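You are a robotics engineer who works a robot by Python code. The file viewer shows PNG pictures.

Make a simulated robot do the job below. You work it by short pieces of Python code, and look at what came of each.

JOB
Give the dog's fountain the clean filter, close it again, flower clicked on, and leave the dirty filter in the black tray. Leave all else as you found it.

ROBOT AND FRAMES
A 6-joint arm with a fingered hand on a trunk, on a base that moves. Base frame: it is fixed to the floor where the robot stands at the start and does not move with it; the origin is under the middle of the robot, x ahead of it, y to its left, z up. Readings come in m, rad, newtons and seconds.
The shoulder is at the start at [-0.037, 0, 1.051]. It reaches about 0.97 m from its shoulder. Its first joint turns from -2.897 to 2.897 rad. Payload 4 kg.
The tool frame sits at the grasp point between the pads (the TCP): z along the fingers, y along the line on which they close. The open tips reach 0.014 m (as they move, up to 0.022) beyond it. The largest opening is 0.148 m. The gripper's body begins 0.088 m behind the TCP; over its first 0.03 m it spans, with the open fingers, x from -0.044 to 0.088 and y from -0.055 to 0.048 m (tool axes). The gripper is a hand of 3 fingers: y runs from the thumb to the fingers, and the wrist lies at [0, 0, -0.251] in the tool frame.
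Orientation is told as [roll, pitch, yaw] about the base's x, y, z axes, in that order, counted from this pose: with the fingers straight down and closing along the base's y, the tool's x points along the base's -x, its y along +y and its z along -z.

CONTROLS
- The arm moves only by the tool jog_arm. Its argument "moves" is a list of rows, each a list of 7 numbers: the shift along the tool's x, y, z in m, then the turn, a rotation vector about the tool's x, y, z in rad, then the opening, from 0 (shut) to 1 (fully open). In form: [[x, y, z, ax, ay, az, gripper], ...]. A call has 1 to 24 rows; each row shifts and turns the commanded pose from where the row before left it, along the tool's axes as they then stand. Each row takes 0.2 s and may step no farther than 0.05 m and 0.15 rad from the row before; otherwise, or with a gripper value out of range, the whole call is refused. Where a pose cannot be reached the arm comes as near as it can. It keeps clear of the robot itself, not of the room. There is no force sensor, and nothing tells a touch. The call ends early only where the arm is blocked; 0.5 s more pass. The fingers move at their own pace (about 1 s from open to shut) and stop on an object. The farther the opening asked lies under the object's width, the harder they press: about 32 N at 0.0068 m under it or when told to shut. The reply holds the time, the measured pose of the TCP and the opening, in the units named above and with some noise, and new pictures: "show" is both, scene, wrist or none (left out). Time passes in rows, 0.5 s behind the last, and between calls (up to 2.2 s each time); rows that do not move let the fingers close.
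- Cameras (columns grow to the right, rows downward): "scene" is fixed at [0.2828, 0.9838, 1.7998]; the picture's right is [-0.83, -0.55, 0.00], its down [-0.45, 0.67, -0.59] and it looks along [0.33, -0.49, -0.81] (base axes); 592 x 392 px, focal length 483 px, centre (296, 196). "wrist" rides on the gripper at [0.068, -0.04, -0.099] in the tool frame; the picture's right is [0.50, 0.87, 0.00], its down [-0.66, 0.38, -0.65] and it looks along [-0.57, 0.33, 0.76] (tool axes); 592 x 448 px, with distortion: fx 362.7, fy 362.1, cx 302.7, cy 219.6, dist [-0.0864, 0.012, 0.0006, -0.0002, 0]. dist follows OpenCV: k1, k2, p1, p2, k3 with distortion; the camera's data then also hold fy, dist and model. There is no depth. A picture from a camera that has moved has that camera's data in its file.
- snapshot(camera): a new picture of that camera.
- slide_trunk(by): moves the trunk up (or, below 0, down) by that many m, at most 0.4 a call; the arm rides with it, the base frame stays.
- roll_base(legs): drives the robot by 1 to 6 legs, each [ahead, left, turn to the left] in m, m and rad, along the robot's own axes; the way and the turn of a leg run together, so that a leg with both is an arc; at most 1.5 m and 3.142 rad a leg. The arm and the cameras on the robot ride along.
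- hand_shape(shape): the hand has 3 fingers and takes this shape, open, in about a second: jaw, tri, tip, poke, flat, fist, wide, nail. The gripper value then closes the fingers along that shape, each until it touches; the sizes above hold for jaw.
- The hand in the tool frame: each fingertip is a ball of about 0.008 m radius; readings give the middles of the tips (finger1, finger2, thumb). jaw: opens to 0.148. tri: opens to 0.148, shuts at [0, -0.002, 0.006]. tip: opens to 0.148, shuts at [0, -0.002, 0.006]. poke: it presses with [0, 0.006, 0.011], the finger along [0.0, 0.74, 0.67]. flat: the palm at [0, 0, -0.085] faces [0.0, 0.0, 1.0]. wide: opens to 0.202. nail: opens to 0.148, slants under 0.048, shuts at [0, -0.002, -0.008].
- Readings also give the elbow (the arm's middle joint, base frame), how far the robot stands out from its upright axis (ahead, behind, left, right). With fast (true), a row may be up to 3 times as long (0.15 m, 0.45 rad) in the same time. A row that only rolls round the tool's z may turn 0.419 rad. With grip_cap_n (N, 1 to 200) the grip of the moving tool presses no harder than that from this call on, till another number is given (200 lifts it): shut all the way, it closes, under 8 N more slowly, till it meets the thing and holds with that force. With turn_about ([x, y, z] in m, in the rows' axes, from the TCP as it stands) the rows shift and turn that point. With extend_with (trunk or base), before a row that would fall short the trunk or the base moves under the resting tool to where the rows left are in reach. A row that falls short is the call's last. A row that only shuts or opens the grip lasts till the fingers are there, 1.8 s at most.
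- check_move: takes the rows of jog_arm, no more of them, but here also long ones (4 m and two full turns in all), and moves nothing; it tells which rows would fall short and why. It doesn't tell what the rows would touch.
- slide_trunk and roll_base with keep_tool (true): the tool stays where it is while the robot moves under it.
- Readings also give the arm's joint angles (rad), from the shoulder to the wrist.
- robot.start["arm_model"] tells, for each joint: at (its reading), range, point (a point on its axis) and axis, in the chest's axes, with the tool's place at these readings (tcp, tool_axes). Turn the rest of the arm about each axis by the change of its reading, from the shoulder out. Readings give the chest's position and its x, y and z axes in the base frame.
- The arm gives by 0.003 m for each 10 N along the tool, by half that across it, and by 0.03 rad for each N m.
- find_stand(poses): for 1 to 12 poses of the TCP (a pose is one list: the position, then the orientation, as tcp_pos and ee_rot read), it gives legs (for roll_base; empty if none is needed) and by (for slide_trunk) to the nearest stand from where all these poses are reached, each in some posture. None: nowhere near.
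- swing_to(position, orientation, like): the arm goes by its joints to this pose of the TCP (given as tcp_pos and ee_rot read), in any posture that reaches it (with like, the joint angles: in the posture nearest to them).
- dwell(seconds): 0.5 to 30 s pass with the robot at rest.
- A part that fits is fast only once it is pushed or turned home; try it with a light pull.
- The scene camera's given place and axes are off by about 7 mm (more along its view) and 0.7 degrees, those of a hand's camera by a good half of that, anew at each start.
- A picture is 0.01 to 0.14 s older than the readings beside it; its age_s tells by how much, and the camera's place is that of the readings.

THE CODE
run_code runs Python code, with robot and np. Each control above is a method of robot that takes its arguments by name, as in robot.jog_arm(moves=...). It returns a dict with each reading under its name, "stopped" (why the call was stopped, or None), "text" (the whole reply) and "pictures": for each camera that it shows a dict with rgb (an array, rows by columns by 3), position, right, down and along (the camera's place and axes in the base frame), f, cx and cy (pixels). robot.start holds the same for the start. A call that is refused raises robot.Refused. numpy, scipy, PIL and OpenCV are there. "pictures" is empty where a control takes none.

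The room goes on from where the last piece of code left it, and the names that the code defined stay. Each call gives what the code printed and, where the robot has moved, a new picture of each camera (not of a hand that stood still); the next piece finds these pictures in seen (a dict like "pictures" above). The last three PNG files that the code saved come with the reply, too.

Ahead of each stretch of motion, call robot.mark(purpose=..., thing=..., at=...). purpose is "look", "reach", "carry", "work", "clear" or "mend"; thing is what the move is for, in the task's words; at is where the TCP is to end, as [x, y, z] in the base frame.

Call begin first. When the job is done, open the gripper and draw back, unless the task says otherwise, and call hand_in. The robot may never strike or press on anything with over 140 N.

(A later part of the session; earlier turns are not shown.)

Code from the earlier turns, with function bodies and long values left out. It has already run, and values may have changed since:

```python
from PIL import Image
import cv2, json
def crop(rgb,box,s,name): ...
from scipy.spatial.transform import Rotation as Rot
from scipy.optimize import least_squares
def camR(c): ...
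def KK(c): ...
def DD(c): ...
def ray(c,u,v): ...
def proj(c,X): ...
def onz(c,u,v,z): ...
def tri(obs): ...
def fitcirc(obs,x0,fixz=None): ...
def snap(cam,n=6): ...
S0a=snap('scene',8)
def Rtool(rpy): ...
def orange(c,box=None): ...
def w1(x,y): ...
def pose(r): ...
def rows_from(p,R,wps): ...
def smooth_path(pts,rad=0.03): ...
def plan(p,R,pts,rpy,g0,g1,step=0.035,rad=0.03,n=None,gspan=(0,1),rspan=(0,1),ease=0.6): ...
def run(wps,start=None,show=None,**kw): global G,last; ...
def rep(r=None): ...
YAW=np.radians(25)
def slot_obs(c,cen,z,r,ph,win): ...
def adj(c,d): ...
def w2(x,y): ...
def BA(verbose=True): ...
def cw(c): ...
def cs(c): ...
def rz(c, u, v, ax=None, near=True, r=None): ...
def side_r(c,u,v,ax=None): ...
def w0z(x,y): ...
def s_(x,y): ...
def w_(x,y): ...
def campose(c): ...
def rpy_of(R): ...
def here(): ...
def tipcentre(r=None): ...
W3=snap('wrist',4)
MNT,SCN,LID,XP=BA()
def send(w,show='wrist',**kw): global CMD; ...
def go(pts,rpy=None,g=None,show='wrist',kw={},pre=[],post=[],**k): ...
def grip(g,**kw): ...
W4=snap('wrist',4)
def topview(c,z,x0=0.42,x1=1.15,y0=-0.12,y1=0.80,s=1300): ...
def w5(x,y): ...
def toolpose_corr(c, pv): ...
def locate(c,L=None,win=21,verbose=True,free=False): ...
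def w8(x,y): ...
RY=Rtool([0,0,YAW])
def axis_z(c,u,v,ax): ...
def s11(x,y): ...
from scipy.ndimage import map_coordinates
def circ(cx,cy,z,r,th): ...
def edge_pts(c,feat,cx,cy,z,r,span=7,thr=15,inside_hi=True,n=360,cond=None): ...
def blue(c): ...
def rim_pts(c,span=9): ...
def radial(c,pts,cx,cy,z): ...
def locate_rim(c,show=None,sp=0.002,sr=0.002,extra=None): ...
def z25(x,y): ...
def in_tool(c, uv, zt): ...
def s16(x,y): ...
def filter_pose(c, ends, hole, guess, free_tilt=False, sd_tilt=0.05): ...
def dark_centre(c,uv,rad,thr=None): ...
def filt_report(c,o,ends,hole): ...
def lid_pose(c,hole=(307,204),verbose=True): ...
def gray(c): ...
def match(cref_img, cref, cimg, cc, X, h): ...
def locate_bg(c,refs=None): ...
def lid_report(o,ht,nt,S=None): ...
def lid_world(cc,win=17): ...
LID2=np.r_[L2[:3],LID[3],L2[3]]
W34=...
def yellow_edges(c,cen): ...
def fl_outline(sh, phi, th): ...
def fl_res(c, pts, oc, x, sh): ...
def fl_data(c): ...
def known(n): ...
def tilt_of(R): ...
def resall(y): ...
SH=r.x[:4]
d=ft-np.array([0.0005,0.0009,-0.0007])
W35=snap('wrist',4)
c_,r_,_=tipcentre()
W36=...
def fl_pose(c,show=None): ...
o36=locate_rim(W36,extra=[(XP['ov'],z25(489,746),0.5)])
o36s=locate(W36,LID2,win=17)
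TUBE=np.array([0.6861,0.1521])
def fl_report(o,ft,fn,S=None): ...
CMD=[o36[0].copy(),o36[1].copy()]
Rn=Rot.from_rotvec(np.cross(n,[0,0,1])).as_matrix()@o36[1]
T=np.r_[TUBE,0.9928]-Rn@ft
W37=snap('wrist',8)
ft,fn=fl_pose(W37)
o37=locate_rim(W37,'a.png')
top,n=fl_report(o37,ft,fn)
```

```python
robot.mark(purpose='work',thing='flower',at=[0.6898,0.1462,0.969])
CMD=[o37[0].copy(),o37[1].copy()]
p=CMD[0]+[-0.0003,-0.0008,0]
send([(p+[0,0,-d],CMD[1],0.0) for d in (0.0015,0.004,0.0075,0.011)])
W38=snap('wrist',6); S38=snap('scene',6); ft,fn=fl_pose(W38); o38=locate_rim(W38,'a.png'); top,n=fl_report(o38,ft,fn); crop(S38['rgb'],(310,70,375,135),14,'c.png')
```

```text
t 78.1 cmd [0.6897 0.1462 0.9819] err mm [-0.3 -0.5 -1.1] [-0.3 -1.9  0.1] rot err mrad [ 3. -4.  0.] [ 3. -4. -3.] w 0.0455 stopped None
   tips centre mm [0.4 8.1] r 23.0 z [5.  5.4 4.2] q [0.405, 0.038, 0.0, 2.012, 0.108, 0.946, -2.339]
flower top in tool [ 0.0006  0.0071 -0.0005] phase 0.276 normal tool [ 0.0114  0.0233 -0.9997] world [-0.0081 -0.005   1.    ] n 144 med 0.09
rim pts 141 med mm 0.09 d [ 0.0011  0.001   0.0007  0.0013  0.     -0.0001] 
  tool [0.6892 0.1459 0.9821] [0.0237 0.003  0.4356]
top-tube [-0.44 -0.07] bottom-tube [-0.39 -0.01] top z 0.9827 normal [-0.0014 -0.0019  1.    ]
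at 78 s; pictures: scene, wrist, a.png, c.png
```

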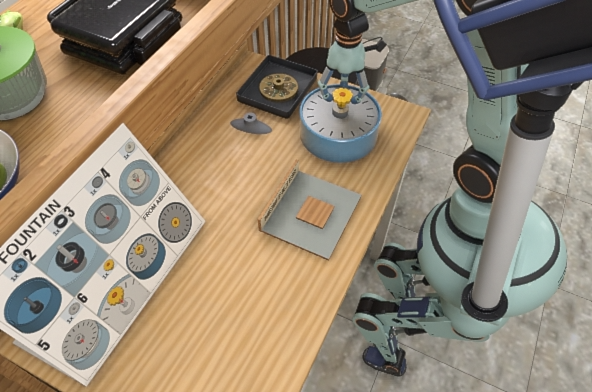

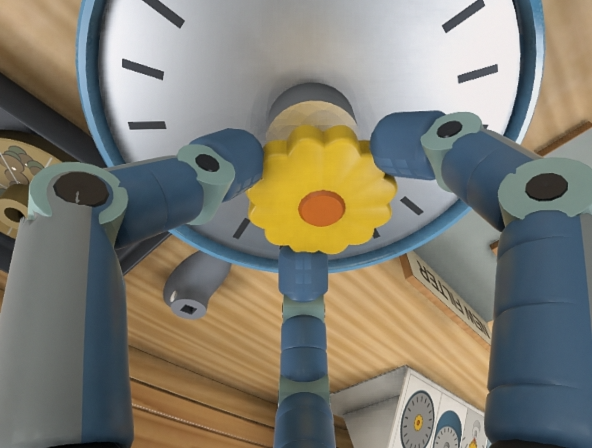

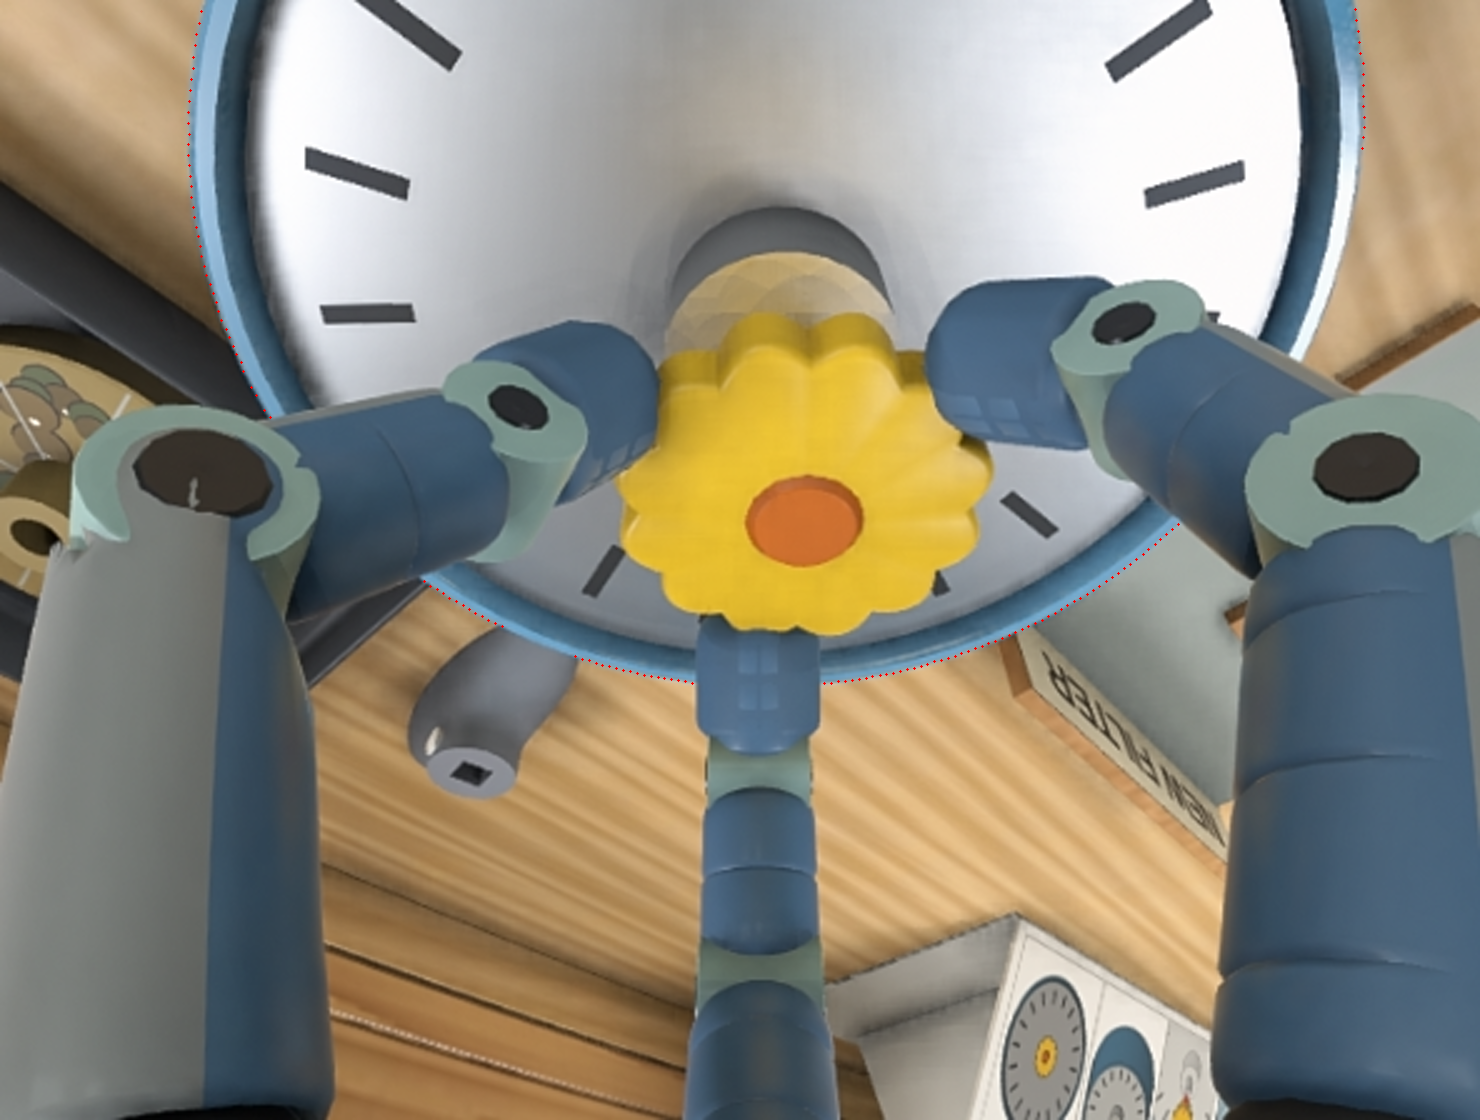

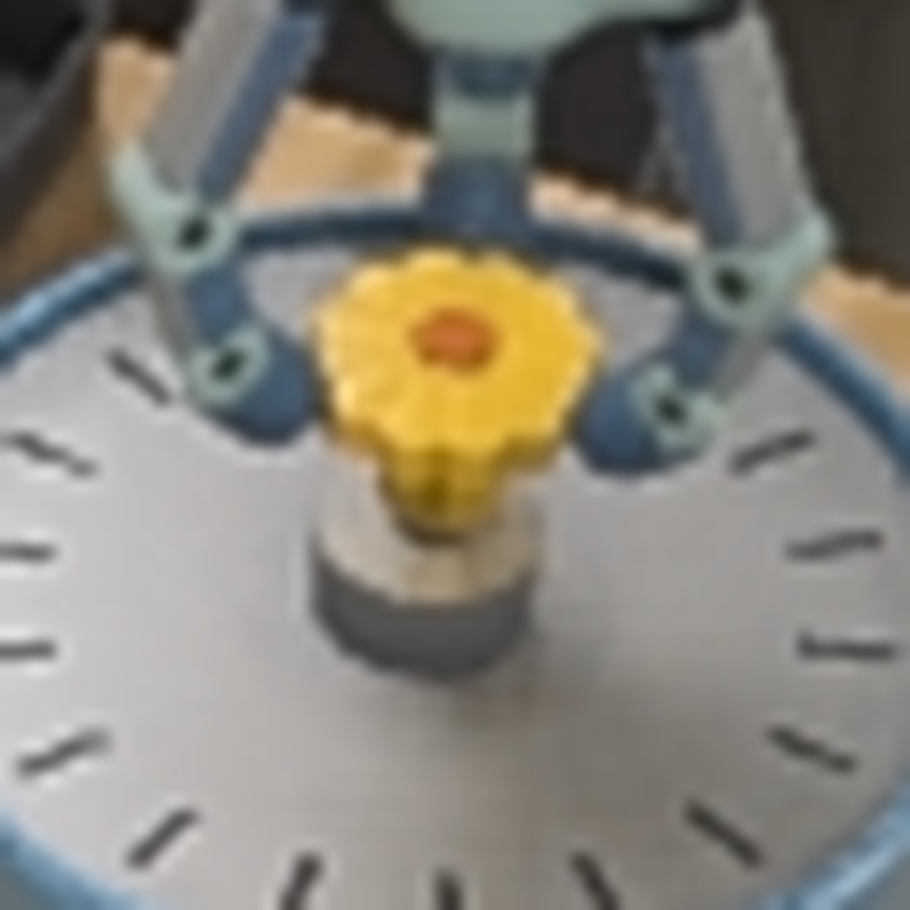

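```python
CMD=[o38[0].copy(),o38[1].copy()]
p=CMD[0]+[0.0002,0,0]; PF=p.copy()
send([(p+[0,0,-d],CMD[1],0.0) for d in (0.003,0.007,0.0105,0.0135)])
W39=snap('wrist',6); S39=snap('scene',6); ft,fn=fl_pose(W39); o39=locate_rim(W39,'a.png'); top,n=fl_report(o39,ft,fn); crop(S39['rgb'],(310,70,375,135),14,'c.png')
```

```text
t 79.2 cmd [0.6894 0.1459 0.9686] err mm [ 0.  -1.4  2.2] [-1.4 -0.8  2.4] rot err mrad [ 2. -1.  3.] [ 1. -0.  1.] w 0.0461 stopped None
   tips centre mm [0.4 8.1] r 23.0 z [5.  5.4 4.2] q [0.401, 0.054, 0.0, 2.025, 0.112, 0.916, -2.342]
flower top in tool [ 0.0006  0.0071 -0.001 ] phase 0.272 normal tool [ 0.0103  0.0181 -0.9998] world [-0.0043 -0.009   1.    ] n 148 med 0.11
rim pts 142 med mm 0.09 d [-0.0008  0.0021  0.0003  0.001  -0.0008 -0.0006] 
  tool [0.6897 0.1459 0.972 ] [0.023  0.003  0.4364]
top-tube [ 0.08 -0.01] bottom-tube [0.03 0.19] top z 0.9732 normal [ 0.0015 -0.0056  1.    ]
at 79 s; pictures: scene, wrist, a.png, c.png
```

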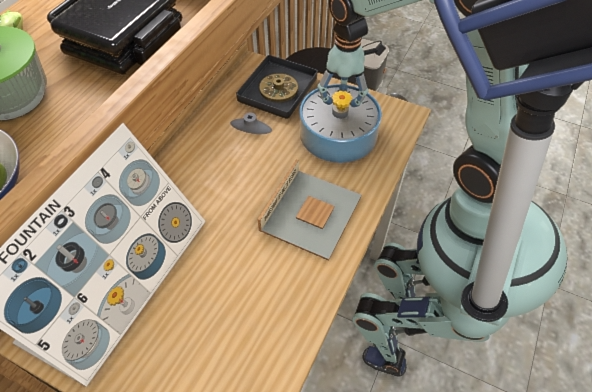

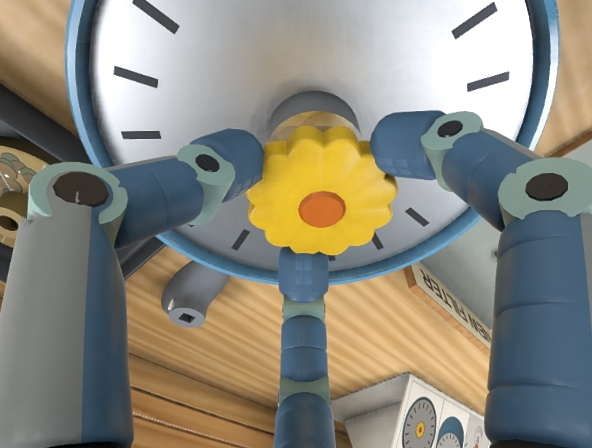

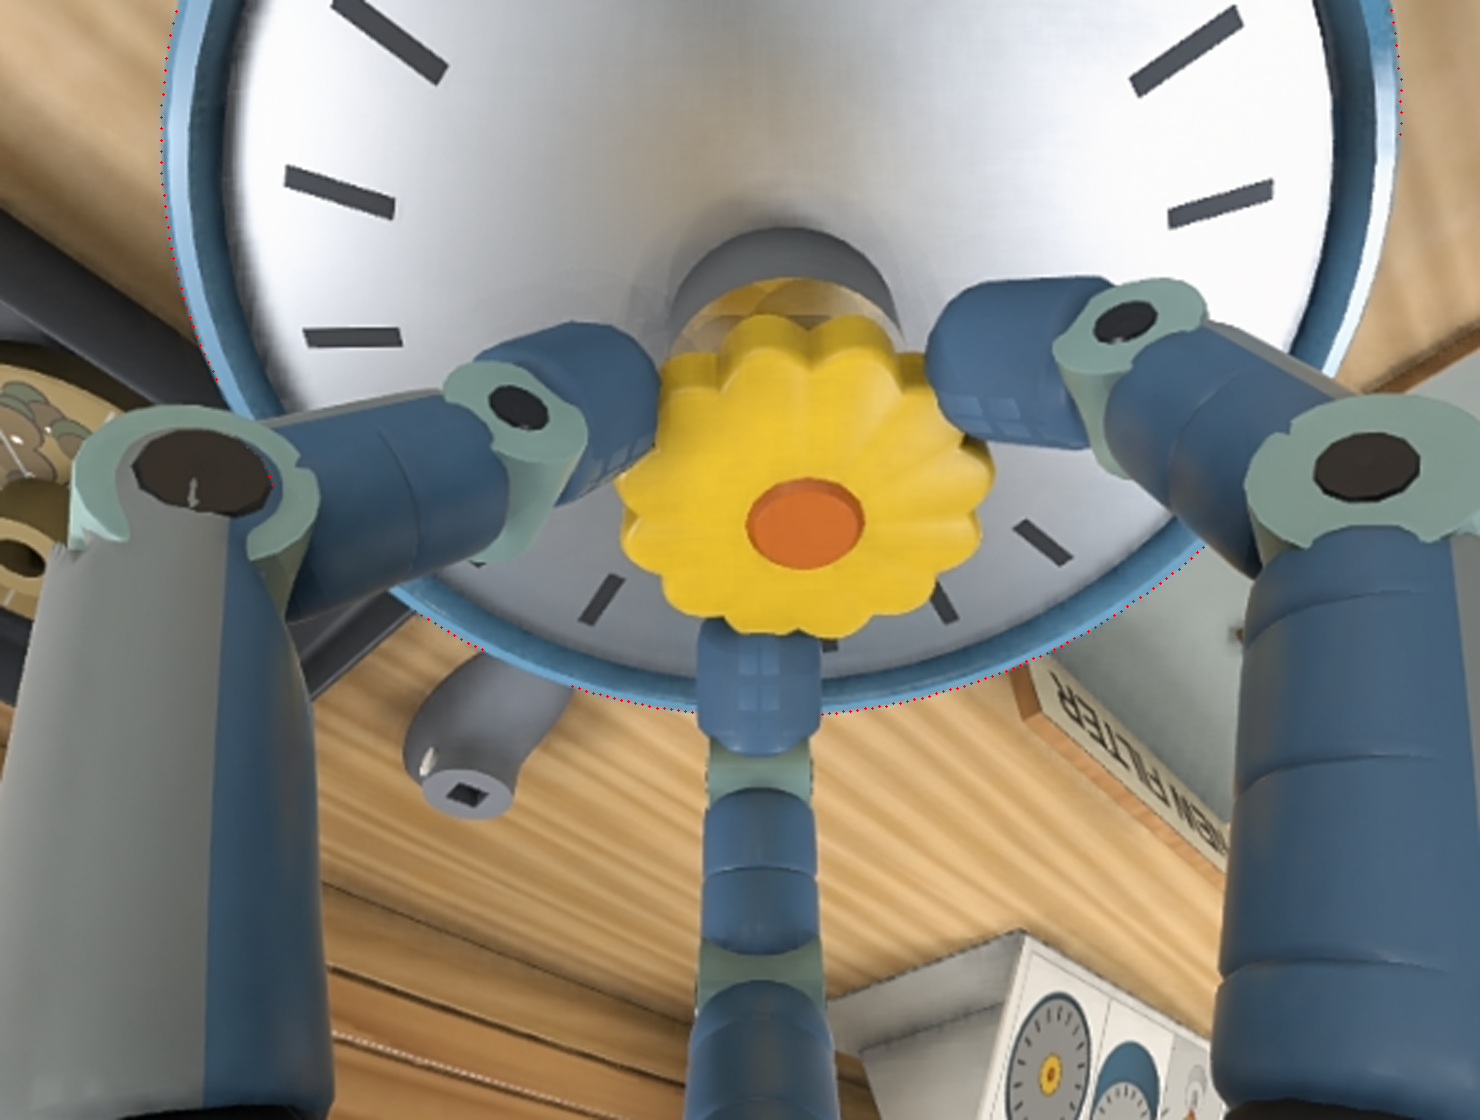

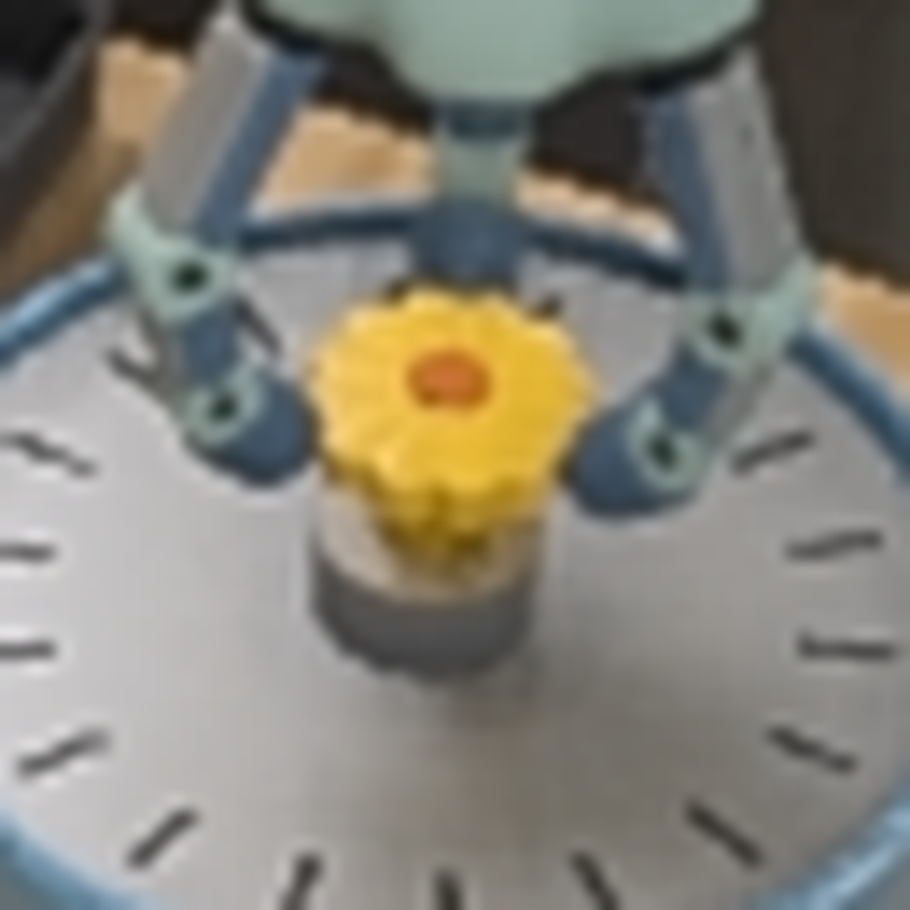

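```python
p=CMD[0].copy()
send([(np.r_[p[:2],0.9722],CMD[1],0.0)])
W40=snap('wrist',6); ft,fn=fl_pose(W40); o40=locate_rim(W40); fl_report(o40,ft,fn)
send([(np.r_[p[:2],z],CMD[1],0.0) for z in (0.9722,0.9722,0.9735,0.9752)],grip_cap_n=2)
W41=snap('wrist',6); S41=snap('scene',6); ft,fn=fl_pose(W41); o41=locate_rim(W41,'a.png'); top,n=fl_report(o41,ft,fn); crop(S41['rgb'],(310,70,375,135),14,'c.png')
```

```text
t 79.6 cmd [0.6894 0.1459 0.9722] err mm [-0.1 -1.3 -1. ] [-1.4 -0.7 -0.9] rot err mrad [ 2. -0.  3.] [1. 1. 1.] w 0.0461 stopped None
   tips centre mm [0.4 8.1] r 23.0 z [5.  5.4 4.2] q [0.401, 0.052, 0.0, 2.025, 0.11, 0.918, -2.34]
flower top in tool [ 0.0006  0.0069 -0.0008] phase 0.274 normal tool [ 0.0103  0.022  -0.9997] world [-0.0048 -0.0058  1.    ] n 150 med 0.09
rim pts 144 med mm 0.08 d [-0.0008  0.002   0.0003  0.0006 -0.0008 -0.0005] 
  tool [0.6897 0.146  0.9723] [0.0241 0.0036 0.4361]
top-tube [ 0.08 -0.05] bottom-tube [0.05 0.04] top z 0.9733 normal [ 0.0008 -0.0027  1.    ]
t 80.9 cmd [0.6894 0.1459 0.9752] err mm [-1.5  0.6 -2.4] [-1.6  0.2 -1. ] rot err mrad [1. 1. 3.] [-2.  3.  1.] w 0.048 stopped None
   tips centre mm [-1.9  5.4] r 24.6 z [6.6 6.2 5.3] q [0.4, 0.049, 0.0, 2.025, 0.106, 0.925, -2.337]
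flower top in tool [-0.0003  0.0061  0.001 ] phase 0.274 normal tool [ 0.0156  0.0207 -0.9997] world [-0.0074 -0.0063  1.    ] n 158 med 0.1
rim pts 140 med mm 0.09 d [-0.0003  0.0005  0.0006  0.0011 -0.0001 -0.    ] 
  tool [0.6885 0.1464 0.9741] [0.0227 0.0071 0.4371]
top-tube [0.07 0.06] bottom-tube [0.1  0.18] top z 0.9732 normal [-0.0008 -0.0034  1.    ]
at 81 s; pictures: scene, wrist, a.png, c.png
```

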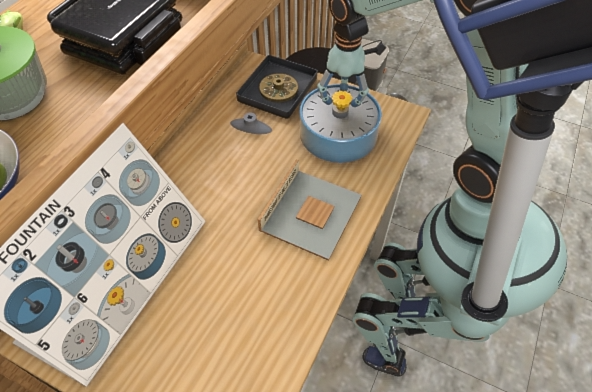

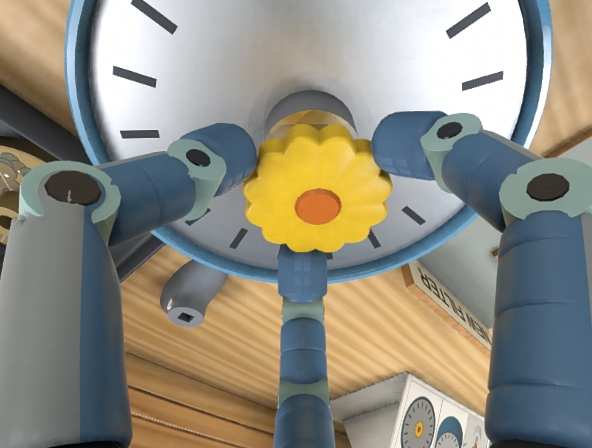

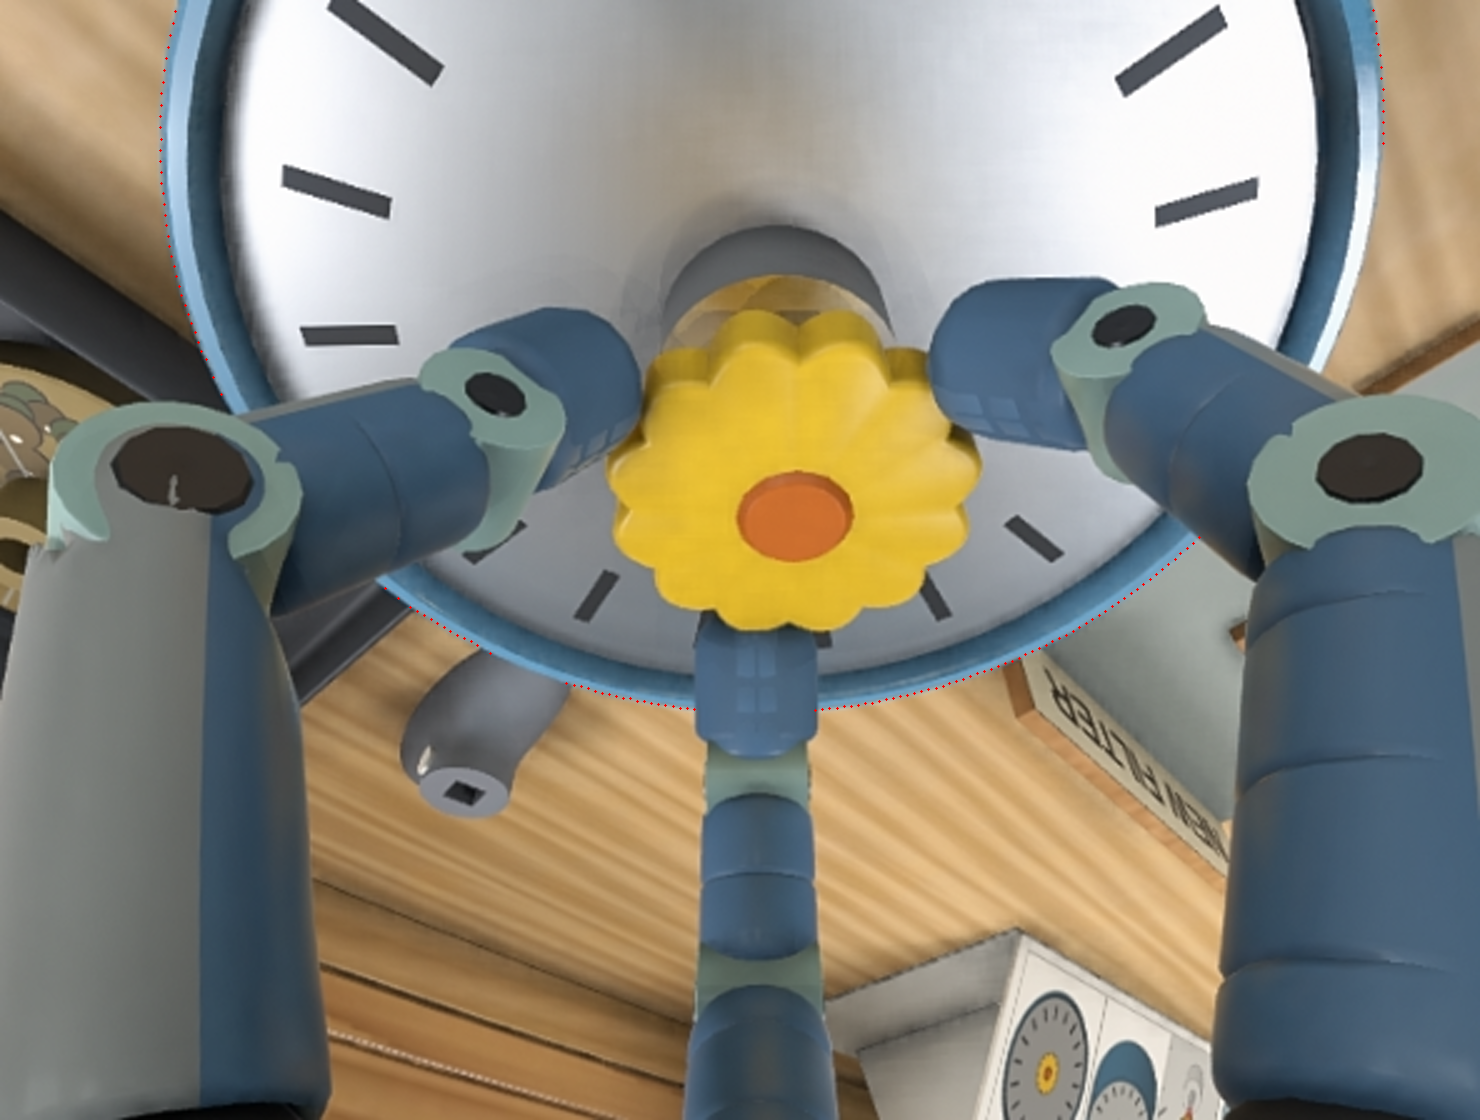

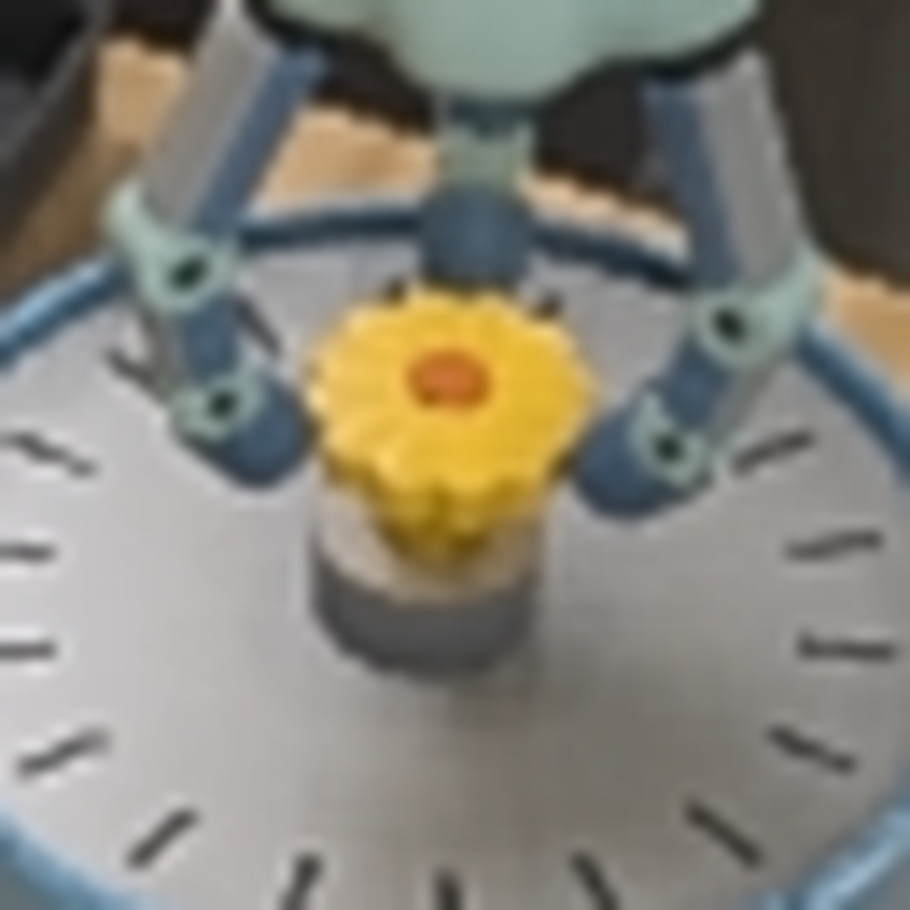

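```python
send([(np.r_[p[:2],z],CMD[1],0.0) for z in (0.9763,0.9774)])
W42=snap('wrist',6); S42=snap('scene',6); ft,fn=fl_pose(W42); o42=locate_rim(W42,'a.png'); top,n=fl_report(o42,ft,fn); crop(S42['rgb'],(310,70,375,135),14,'c.png')
```

```text
t 81.6 cmd [0.6894 0.1459 0.9774] err mm [-1.9  0.2 -1.7] [ 0.1 -0.1 -2.4] rot err mrad [1. 1. 3.] [-0.  3.  1.] w 0.0468 stopped None
   tips centre mm [-0.4  5.5] r 24.6 z [5.  5.5 6.5] q [0.4, 0.047, 0.0, 2.021, 0.106, 0.93, -2.335]
flower top in tool [0.0001 0.006  0.003 ] phase 0.272 normal tool [ 0.015   0.0194 -0.9997] world [-0.0065 -0.009   0.9999] n 169 med 0.1
rim pts 143 med mm 0.08 d [ 0.001   0.001  -0.0006  0.0015 -0.0004 -0.0004] 
  tool [0.6888 0.1465 0.9761] [0.0235 0.0063 0.437 ]
top-tube [ 0.07 -0.07] bottom-tube [0.08 0.12] top z 0.9732 normal [-0.0002 -0.0054  1.    ]
at 82 s; pictures: scene, wrist, a.png, c.png
```

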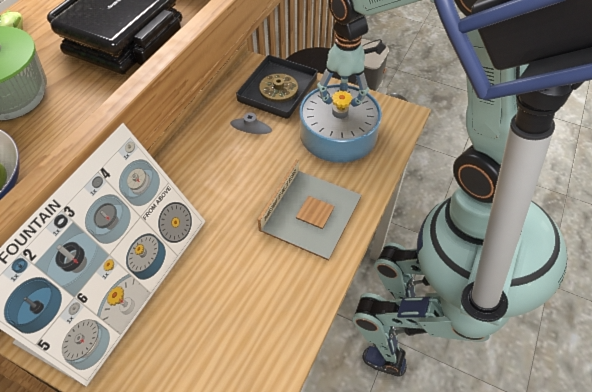

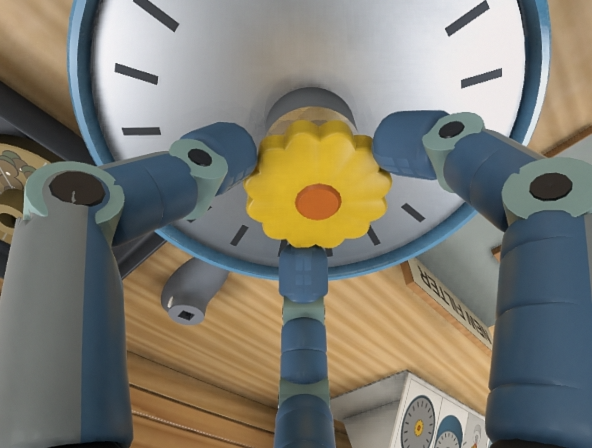

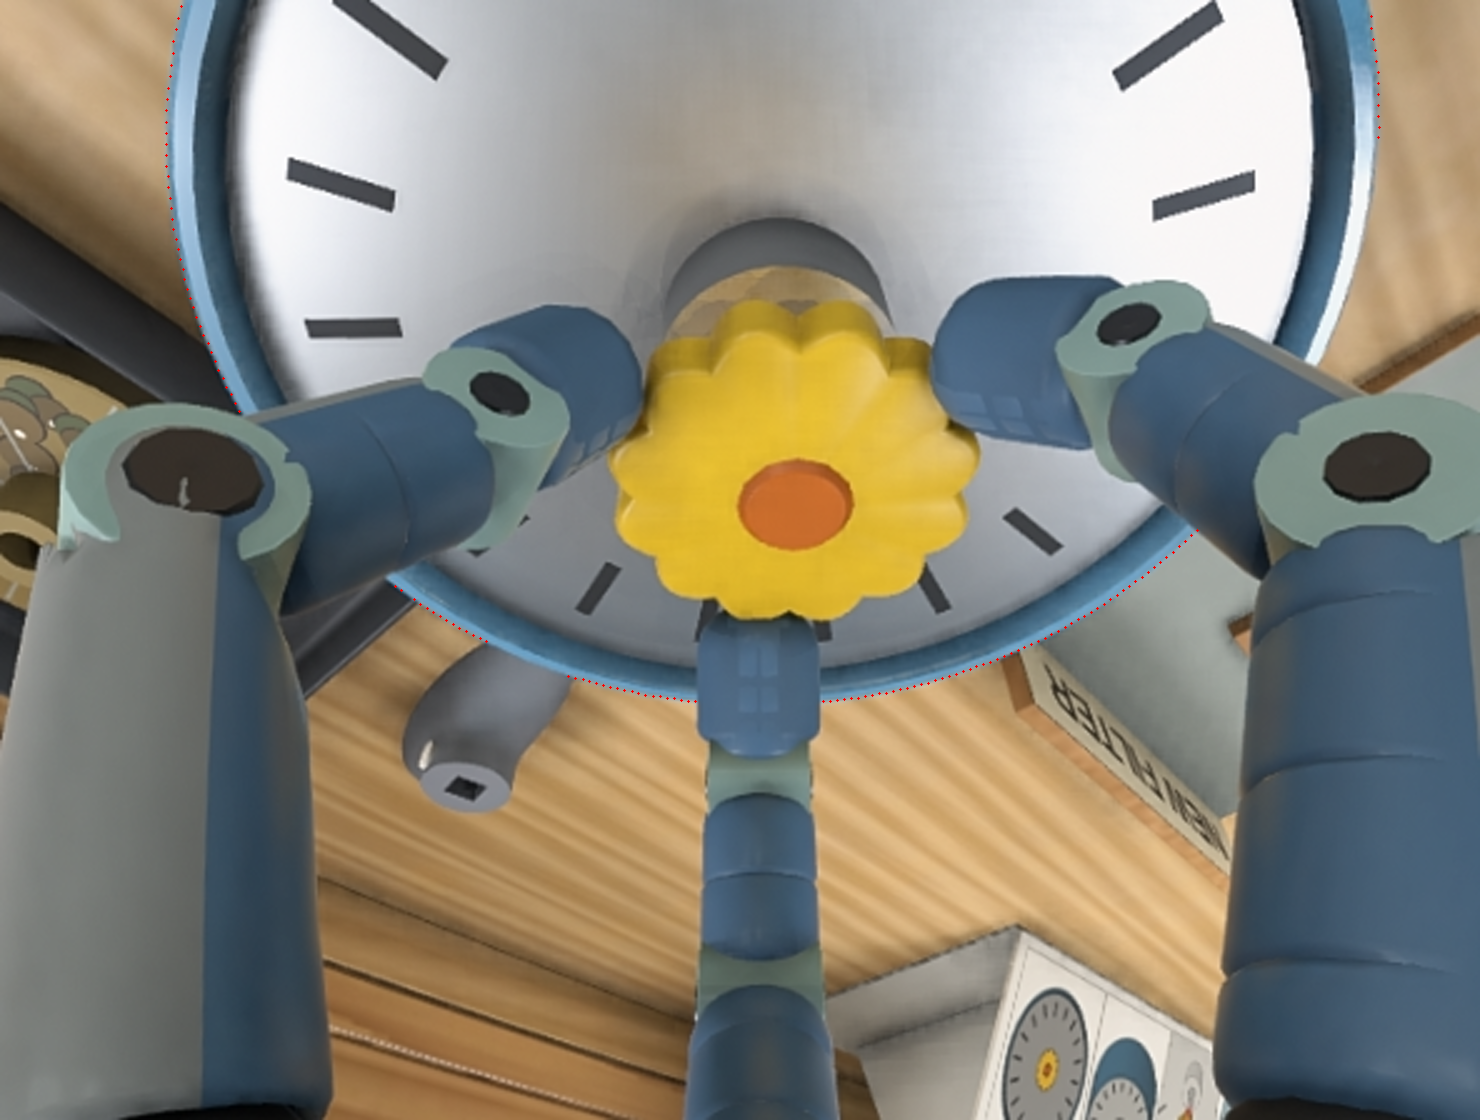

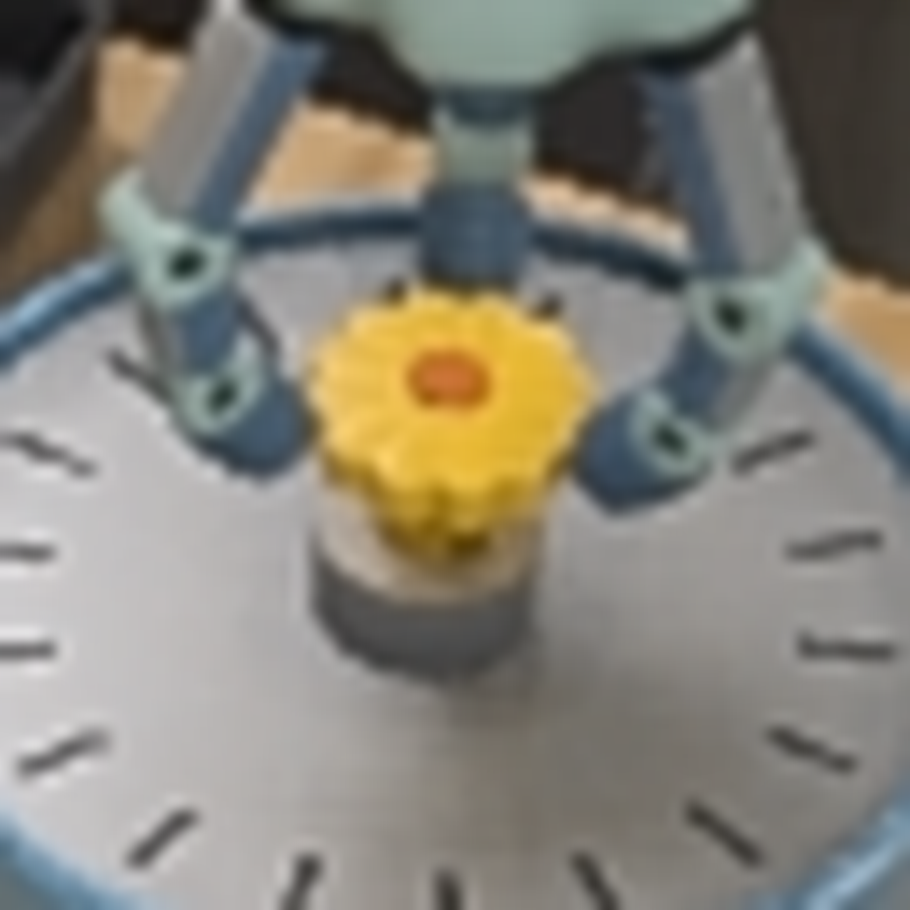

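```python
robot.mark(purpose='clear',thing='flower',at=[0.64,0.11,1.10])
p=CMD[0].copy()
w=[(p,CMD[1],0.45),(p,CMD[1],0.62)]+plan(p,CMD[1],[[0.688,0.149,1.06],[0.64,0.11,1.10]],RY,0.62,1.0,rad=0.04,step=0.04)
send(w,grip_cap_n=200)
W43=snap('wrist',6); S43=snap('scene',8); crop(W43['rgb'],(0,0,592,448),2.5,'a.png'); crop(S43['rgb'],(210,40,440,270),5,'b.png')
d=np.abs(S43['rgb'].astype(int)-S0a['rgb'].astype(int)).max(2); Image.fromarray(np.clip(d*4,0,255).astype(np.uint8)).resize((1184,784)).save('c.png')
print(orange(S43,(335,90,350,105)),orange(S0a,(335,90,350,105)))
```

```text
t 84.5 cmd [0.64 0.11 1.1 ] err mm [ 0.1 -0.3 -0.5] [-1.4 -0.5  0.4] rot err mrad [ 5. -4.  3.] [ 6. -3.  2.] w 0.1474 stopped None
   tips centre mm [-0.1  0.5] r 74.0 z [6.1 5.7 6. ] q [0.571, -0.175, 0.0, 1.918, 0.108, 1.25, -2.473]
(array([341.5   ,  96.6667]), array([340,  96,   4,   2,   6], dtype=int32)) (array([341.5   ,  96.6667]), array([340,  96,   4,   2,   6], dtype=int32))
at 85 s; pictures: scene, wrist, a.png, b.png, c.png
```

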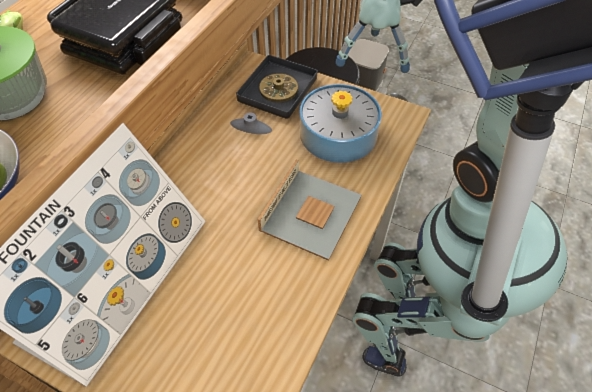

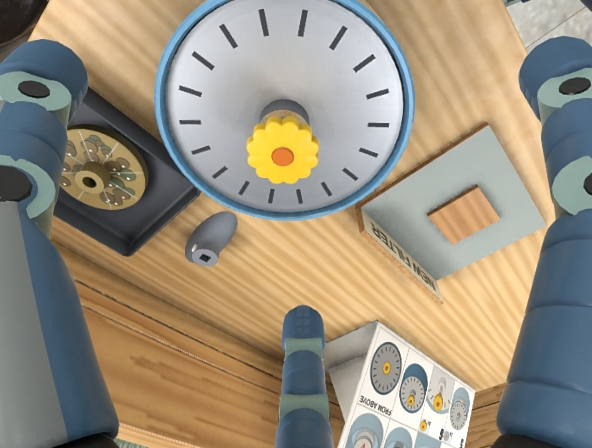

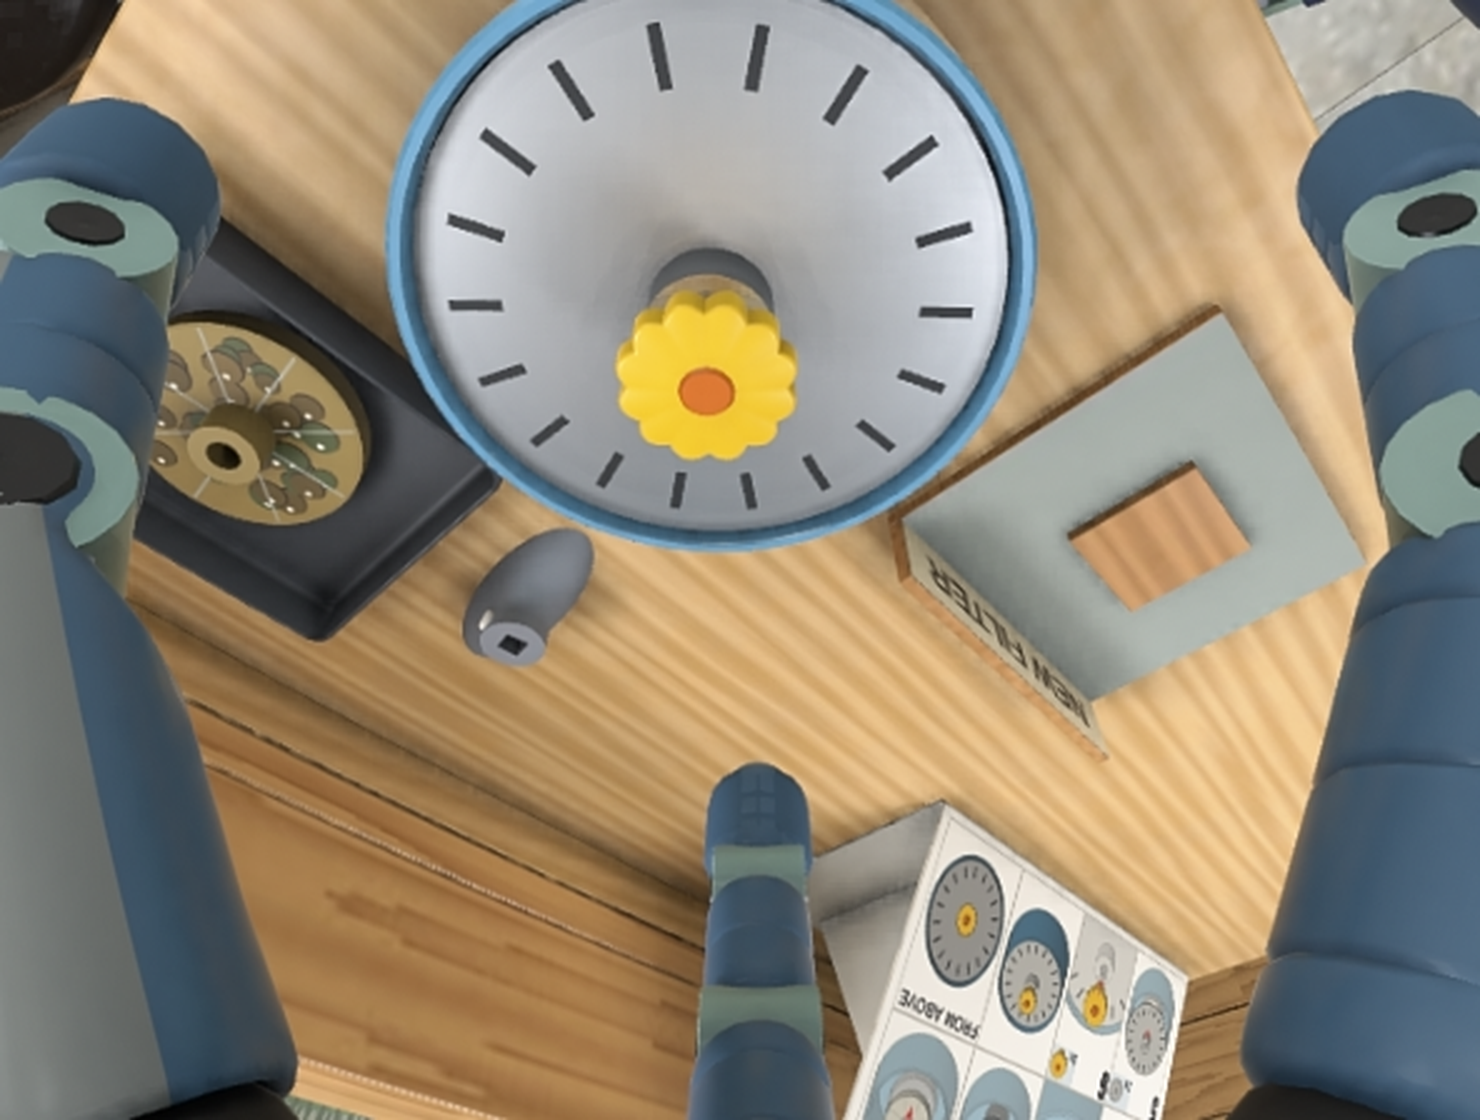

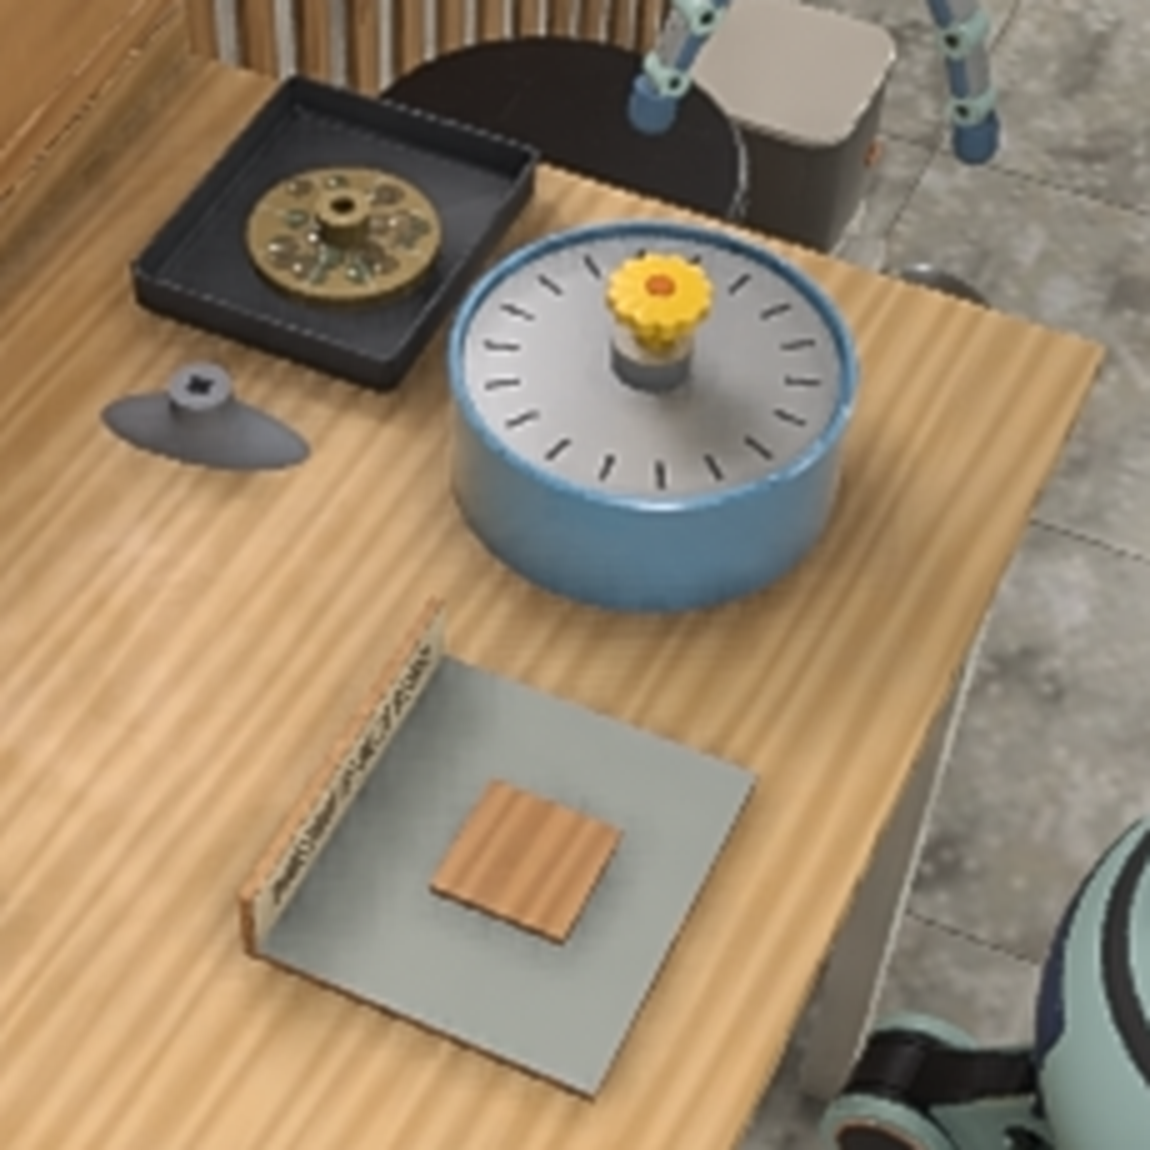

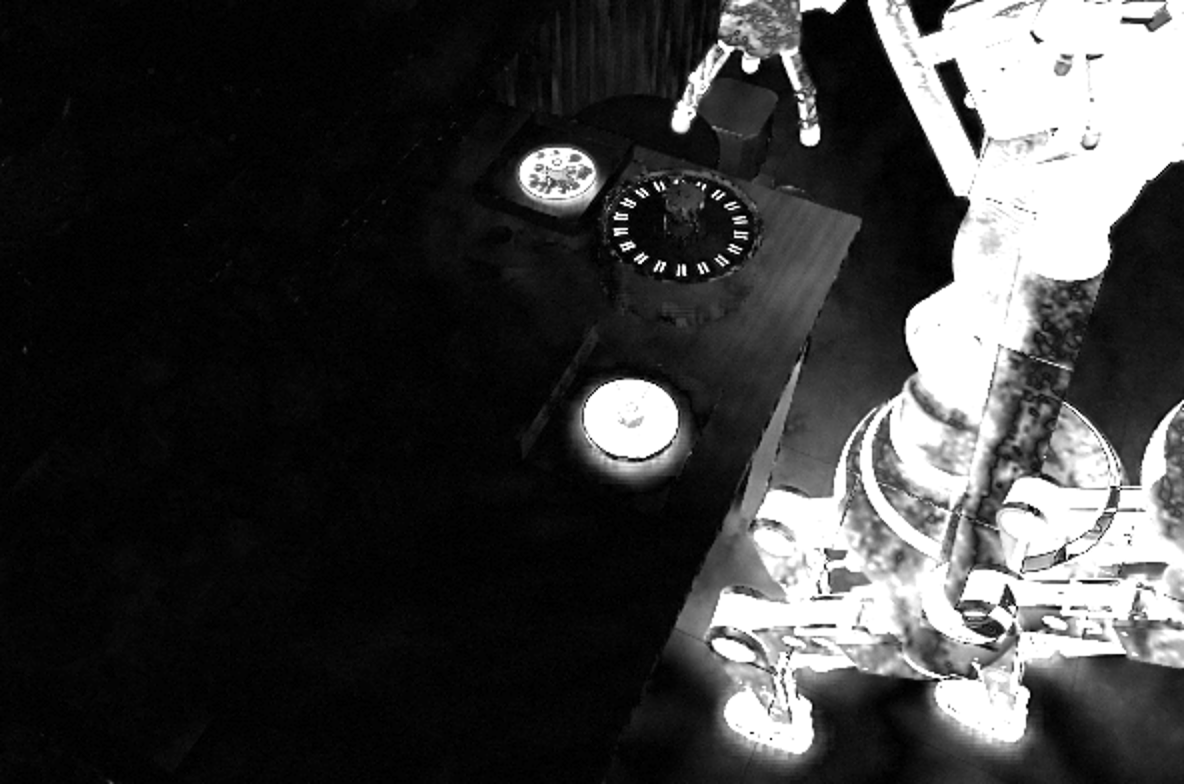

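Request:
hand_in()

```text
Handed in.
```

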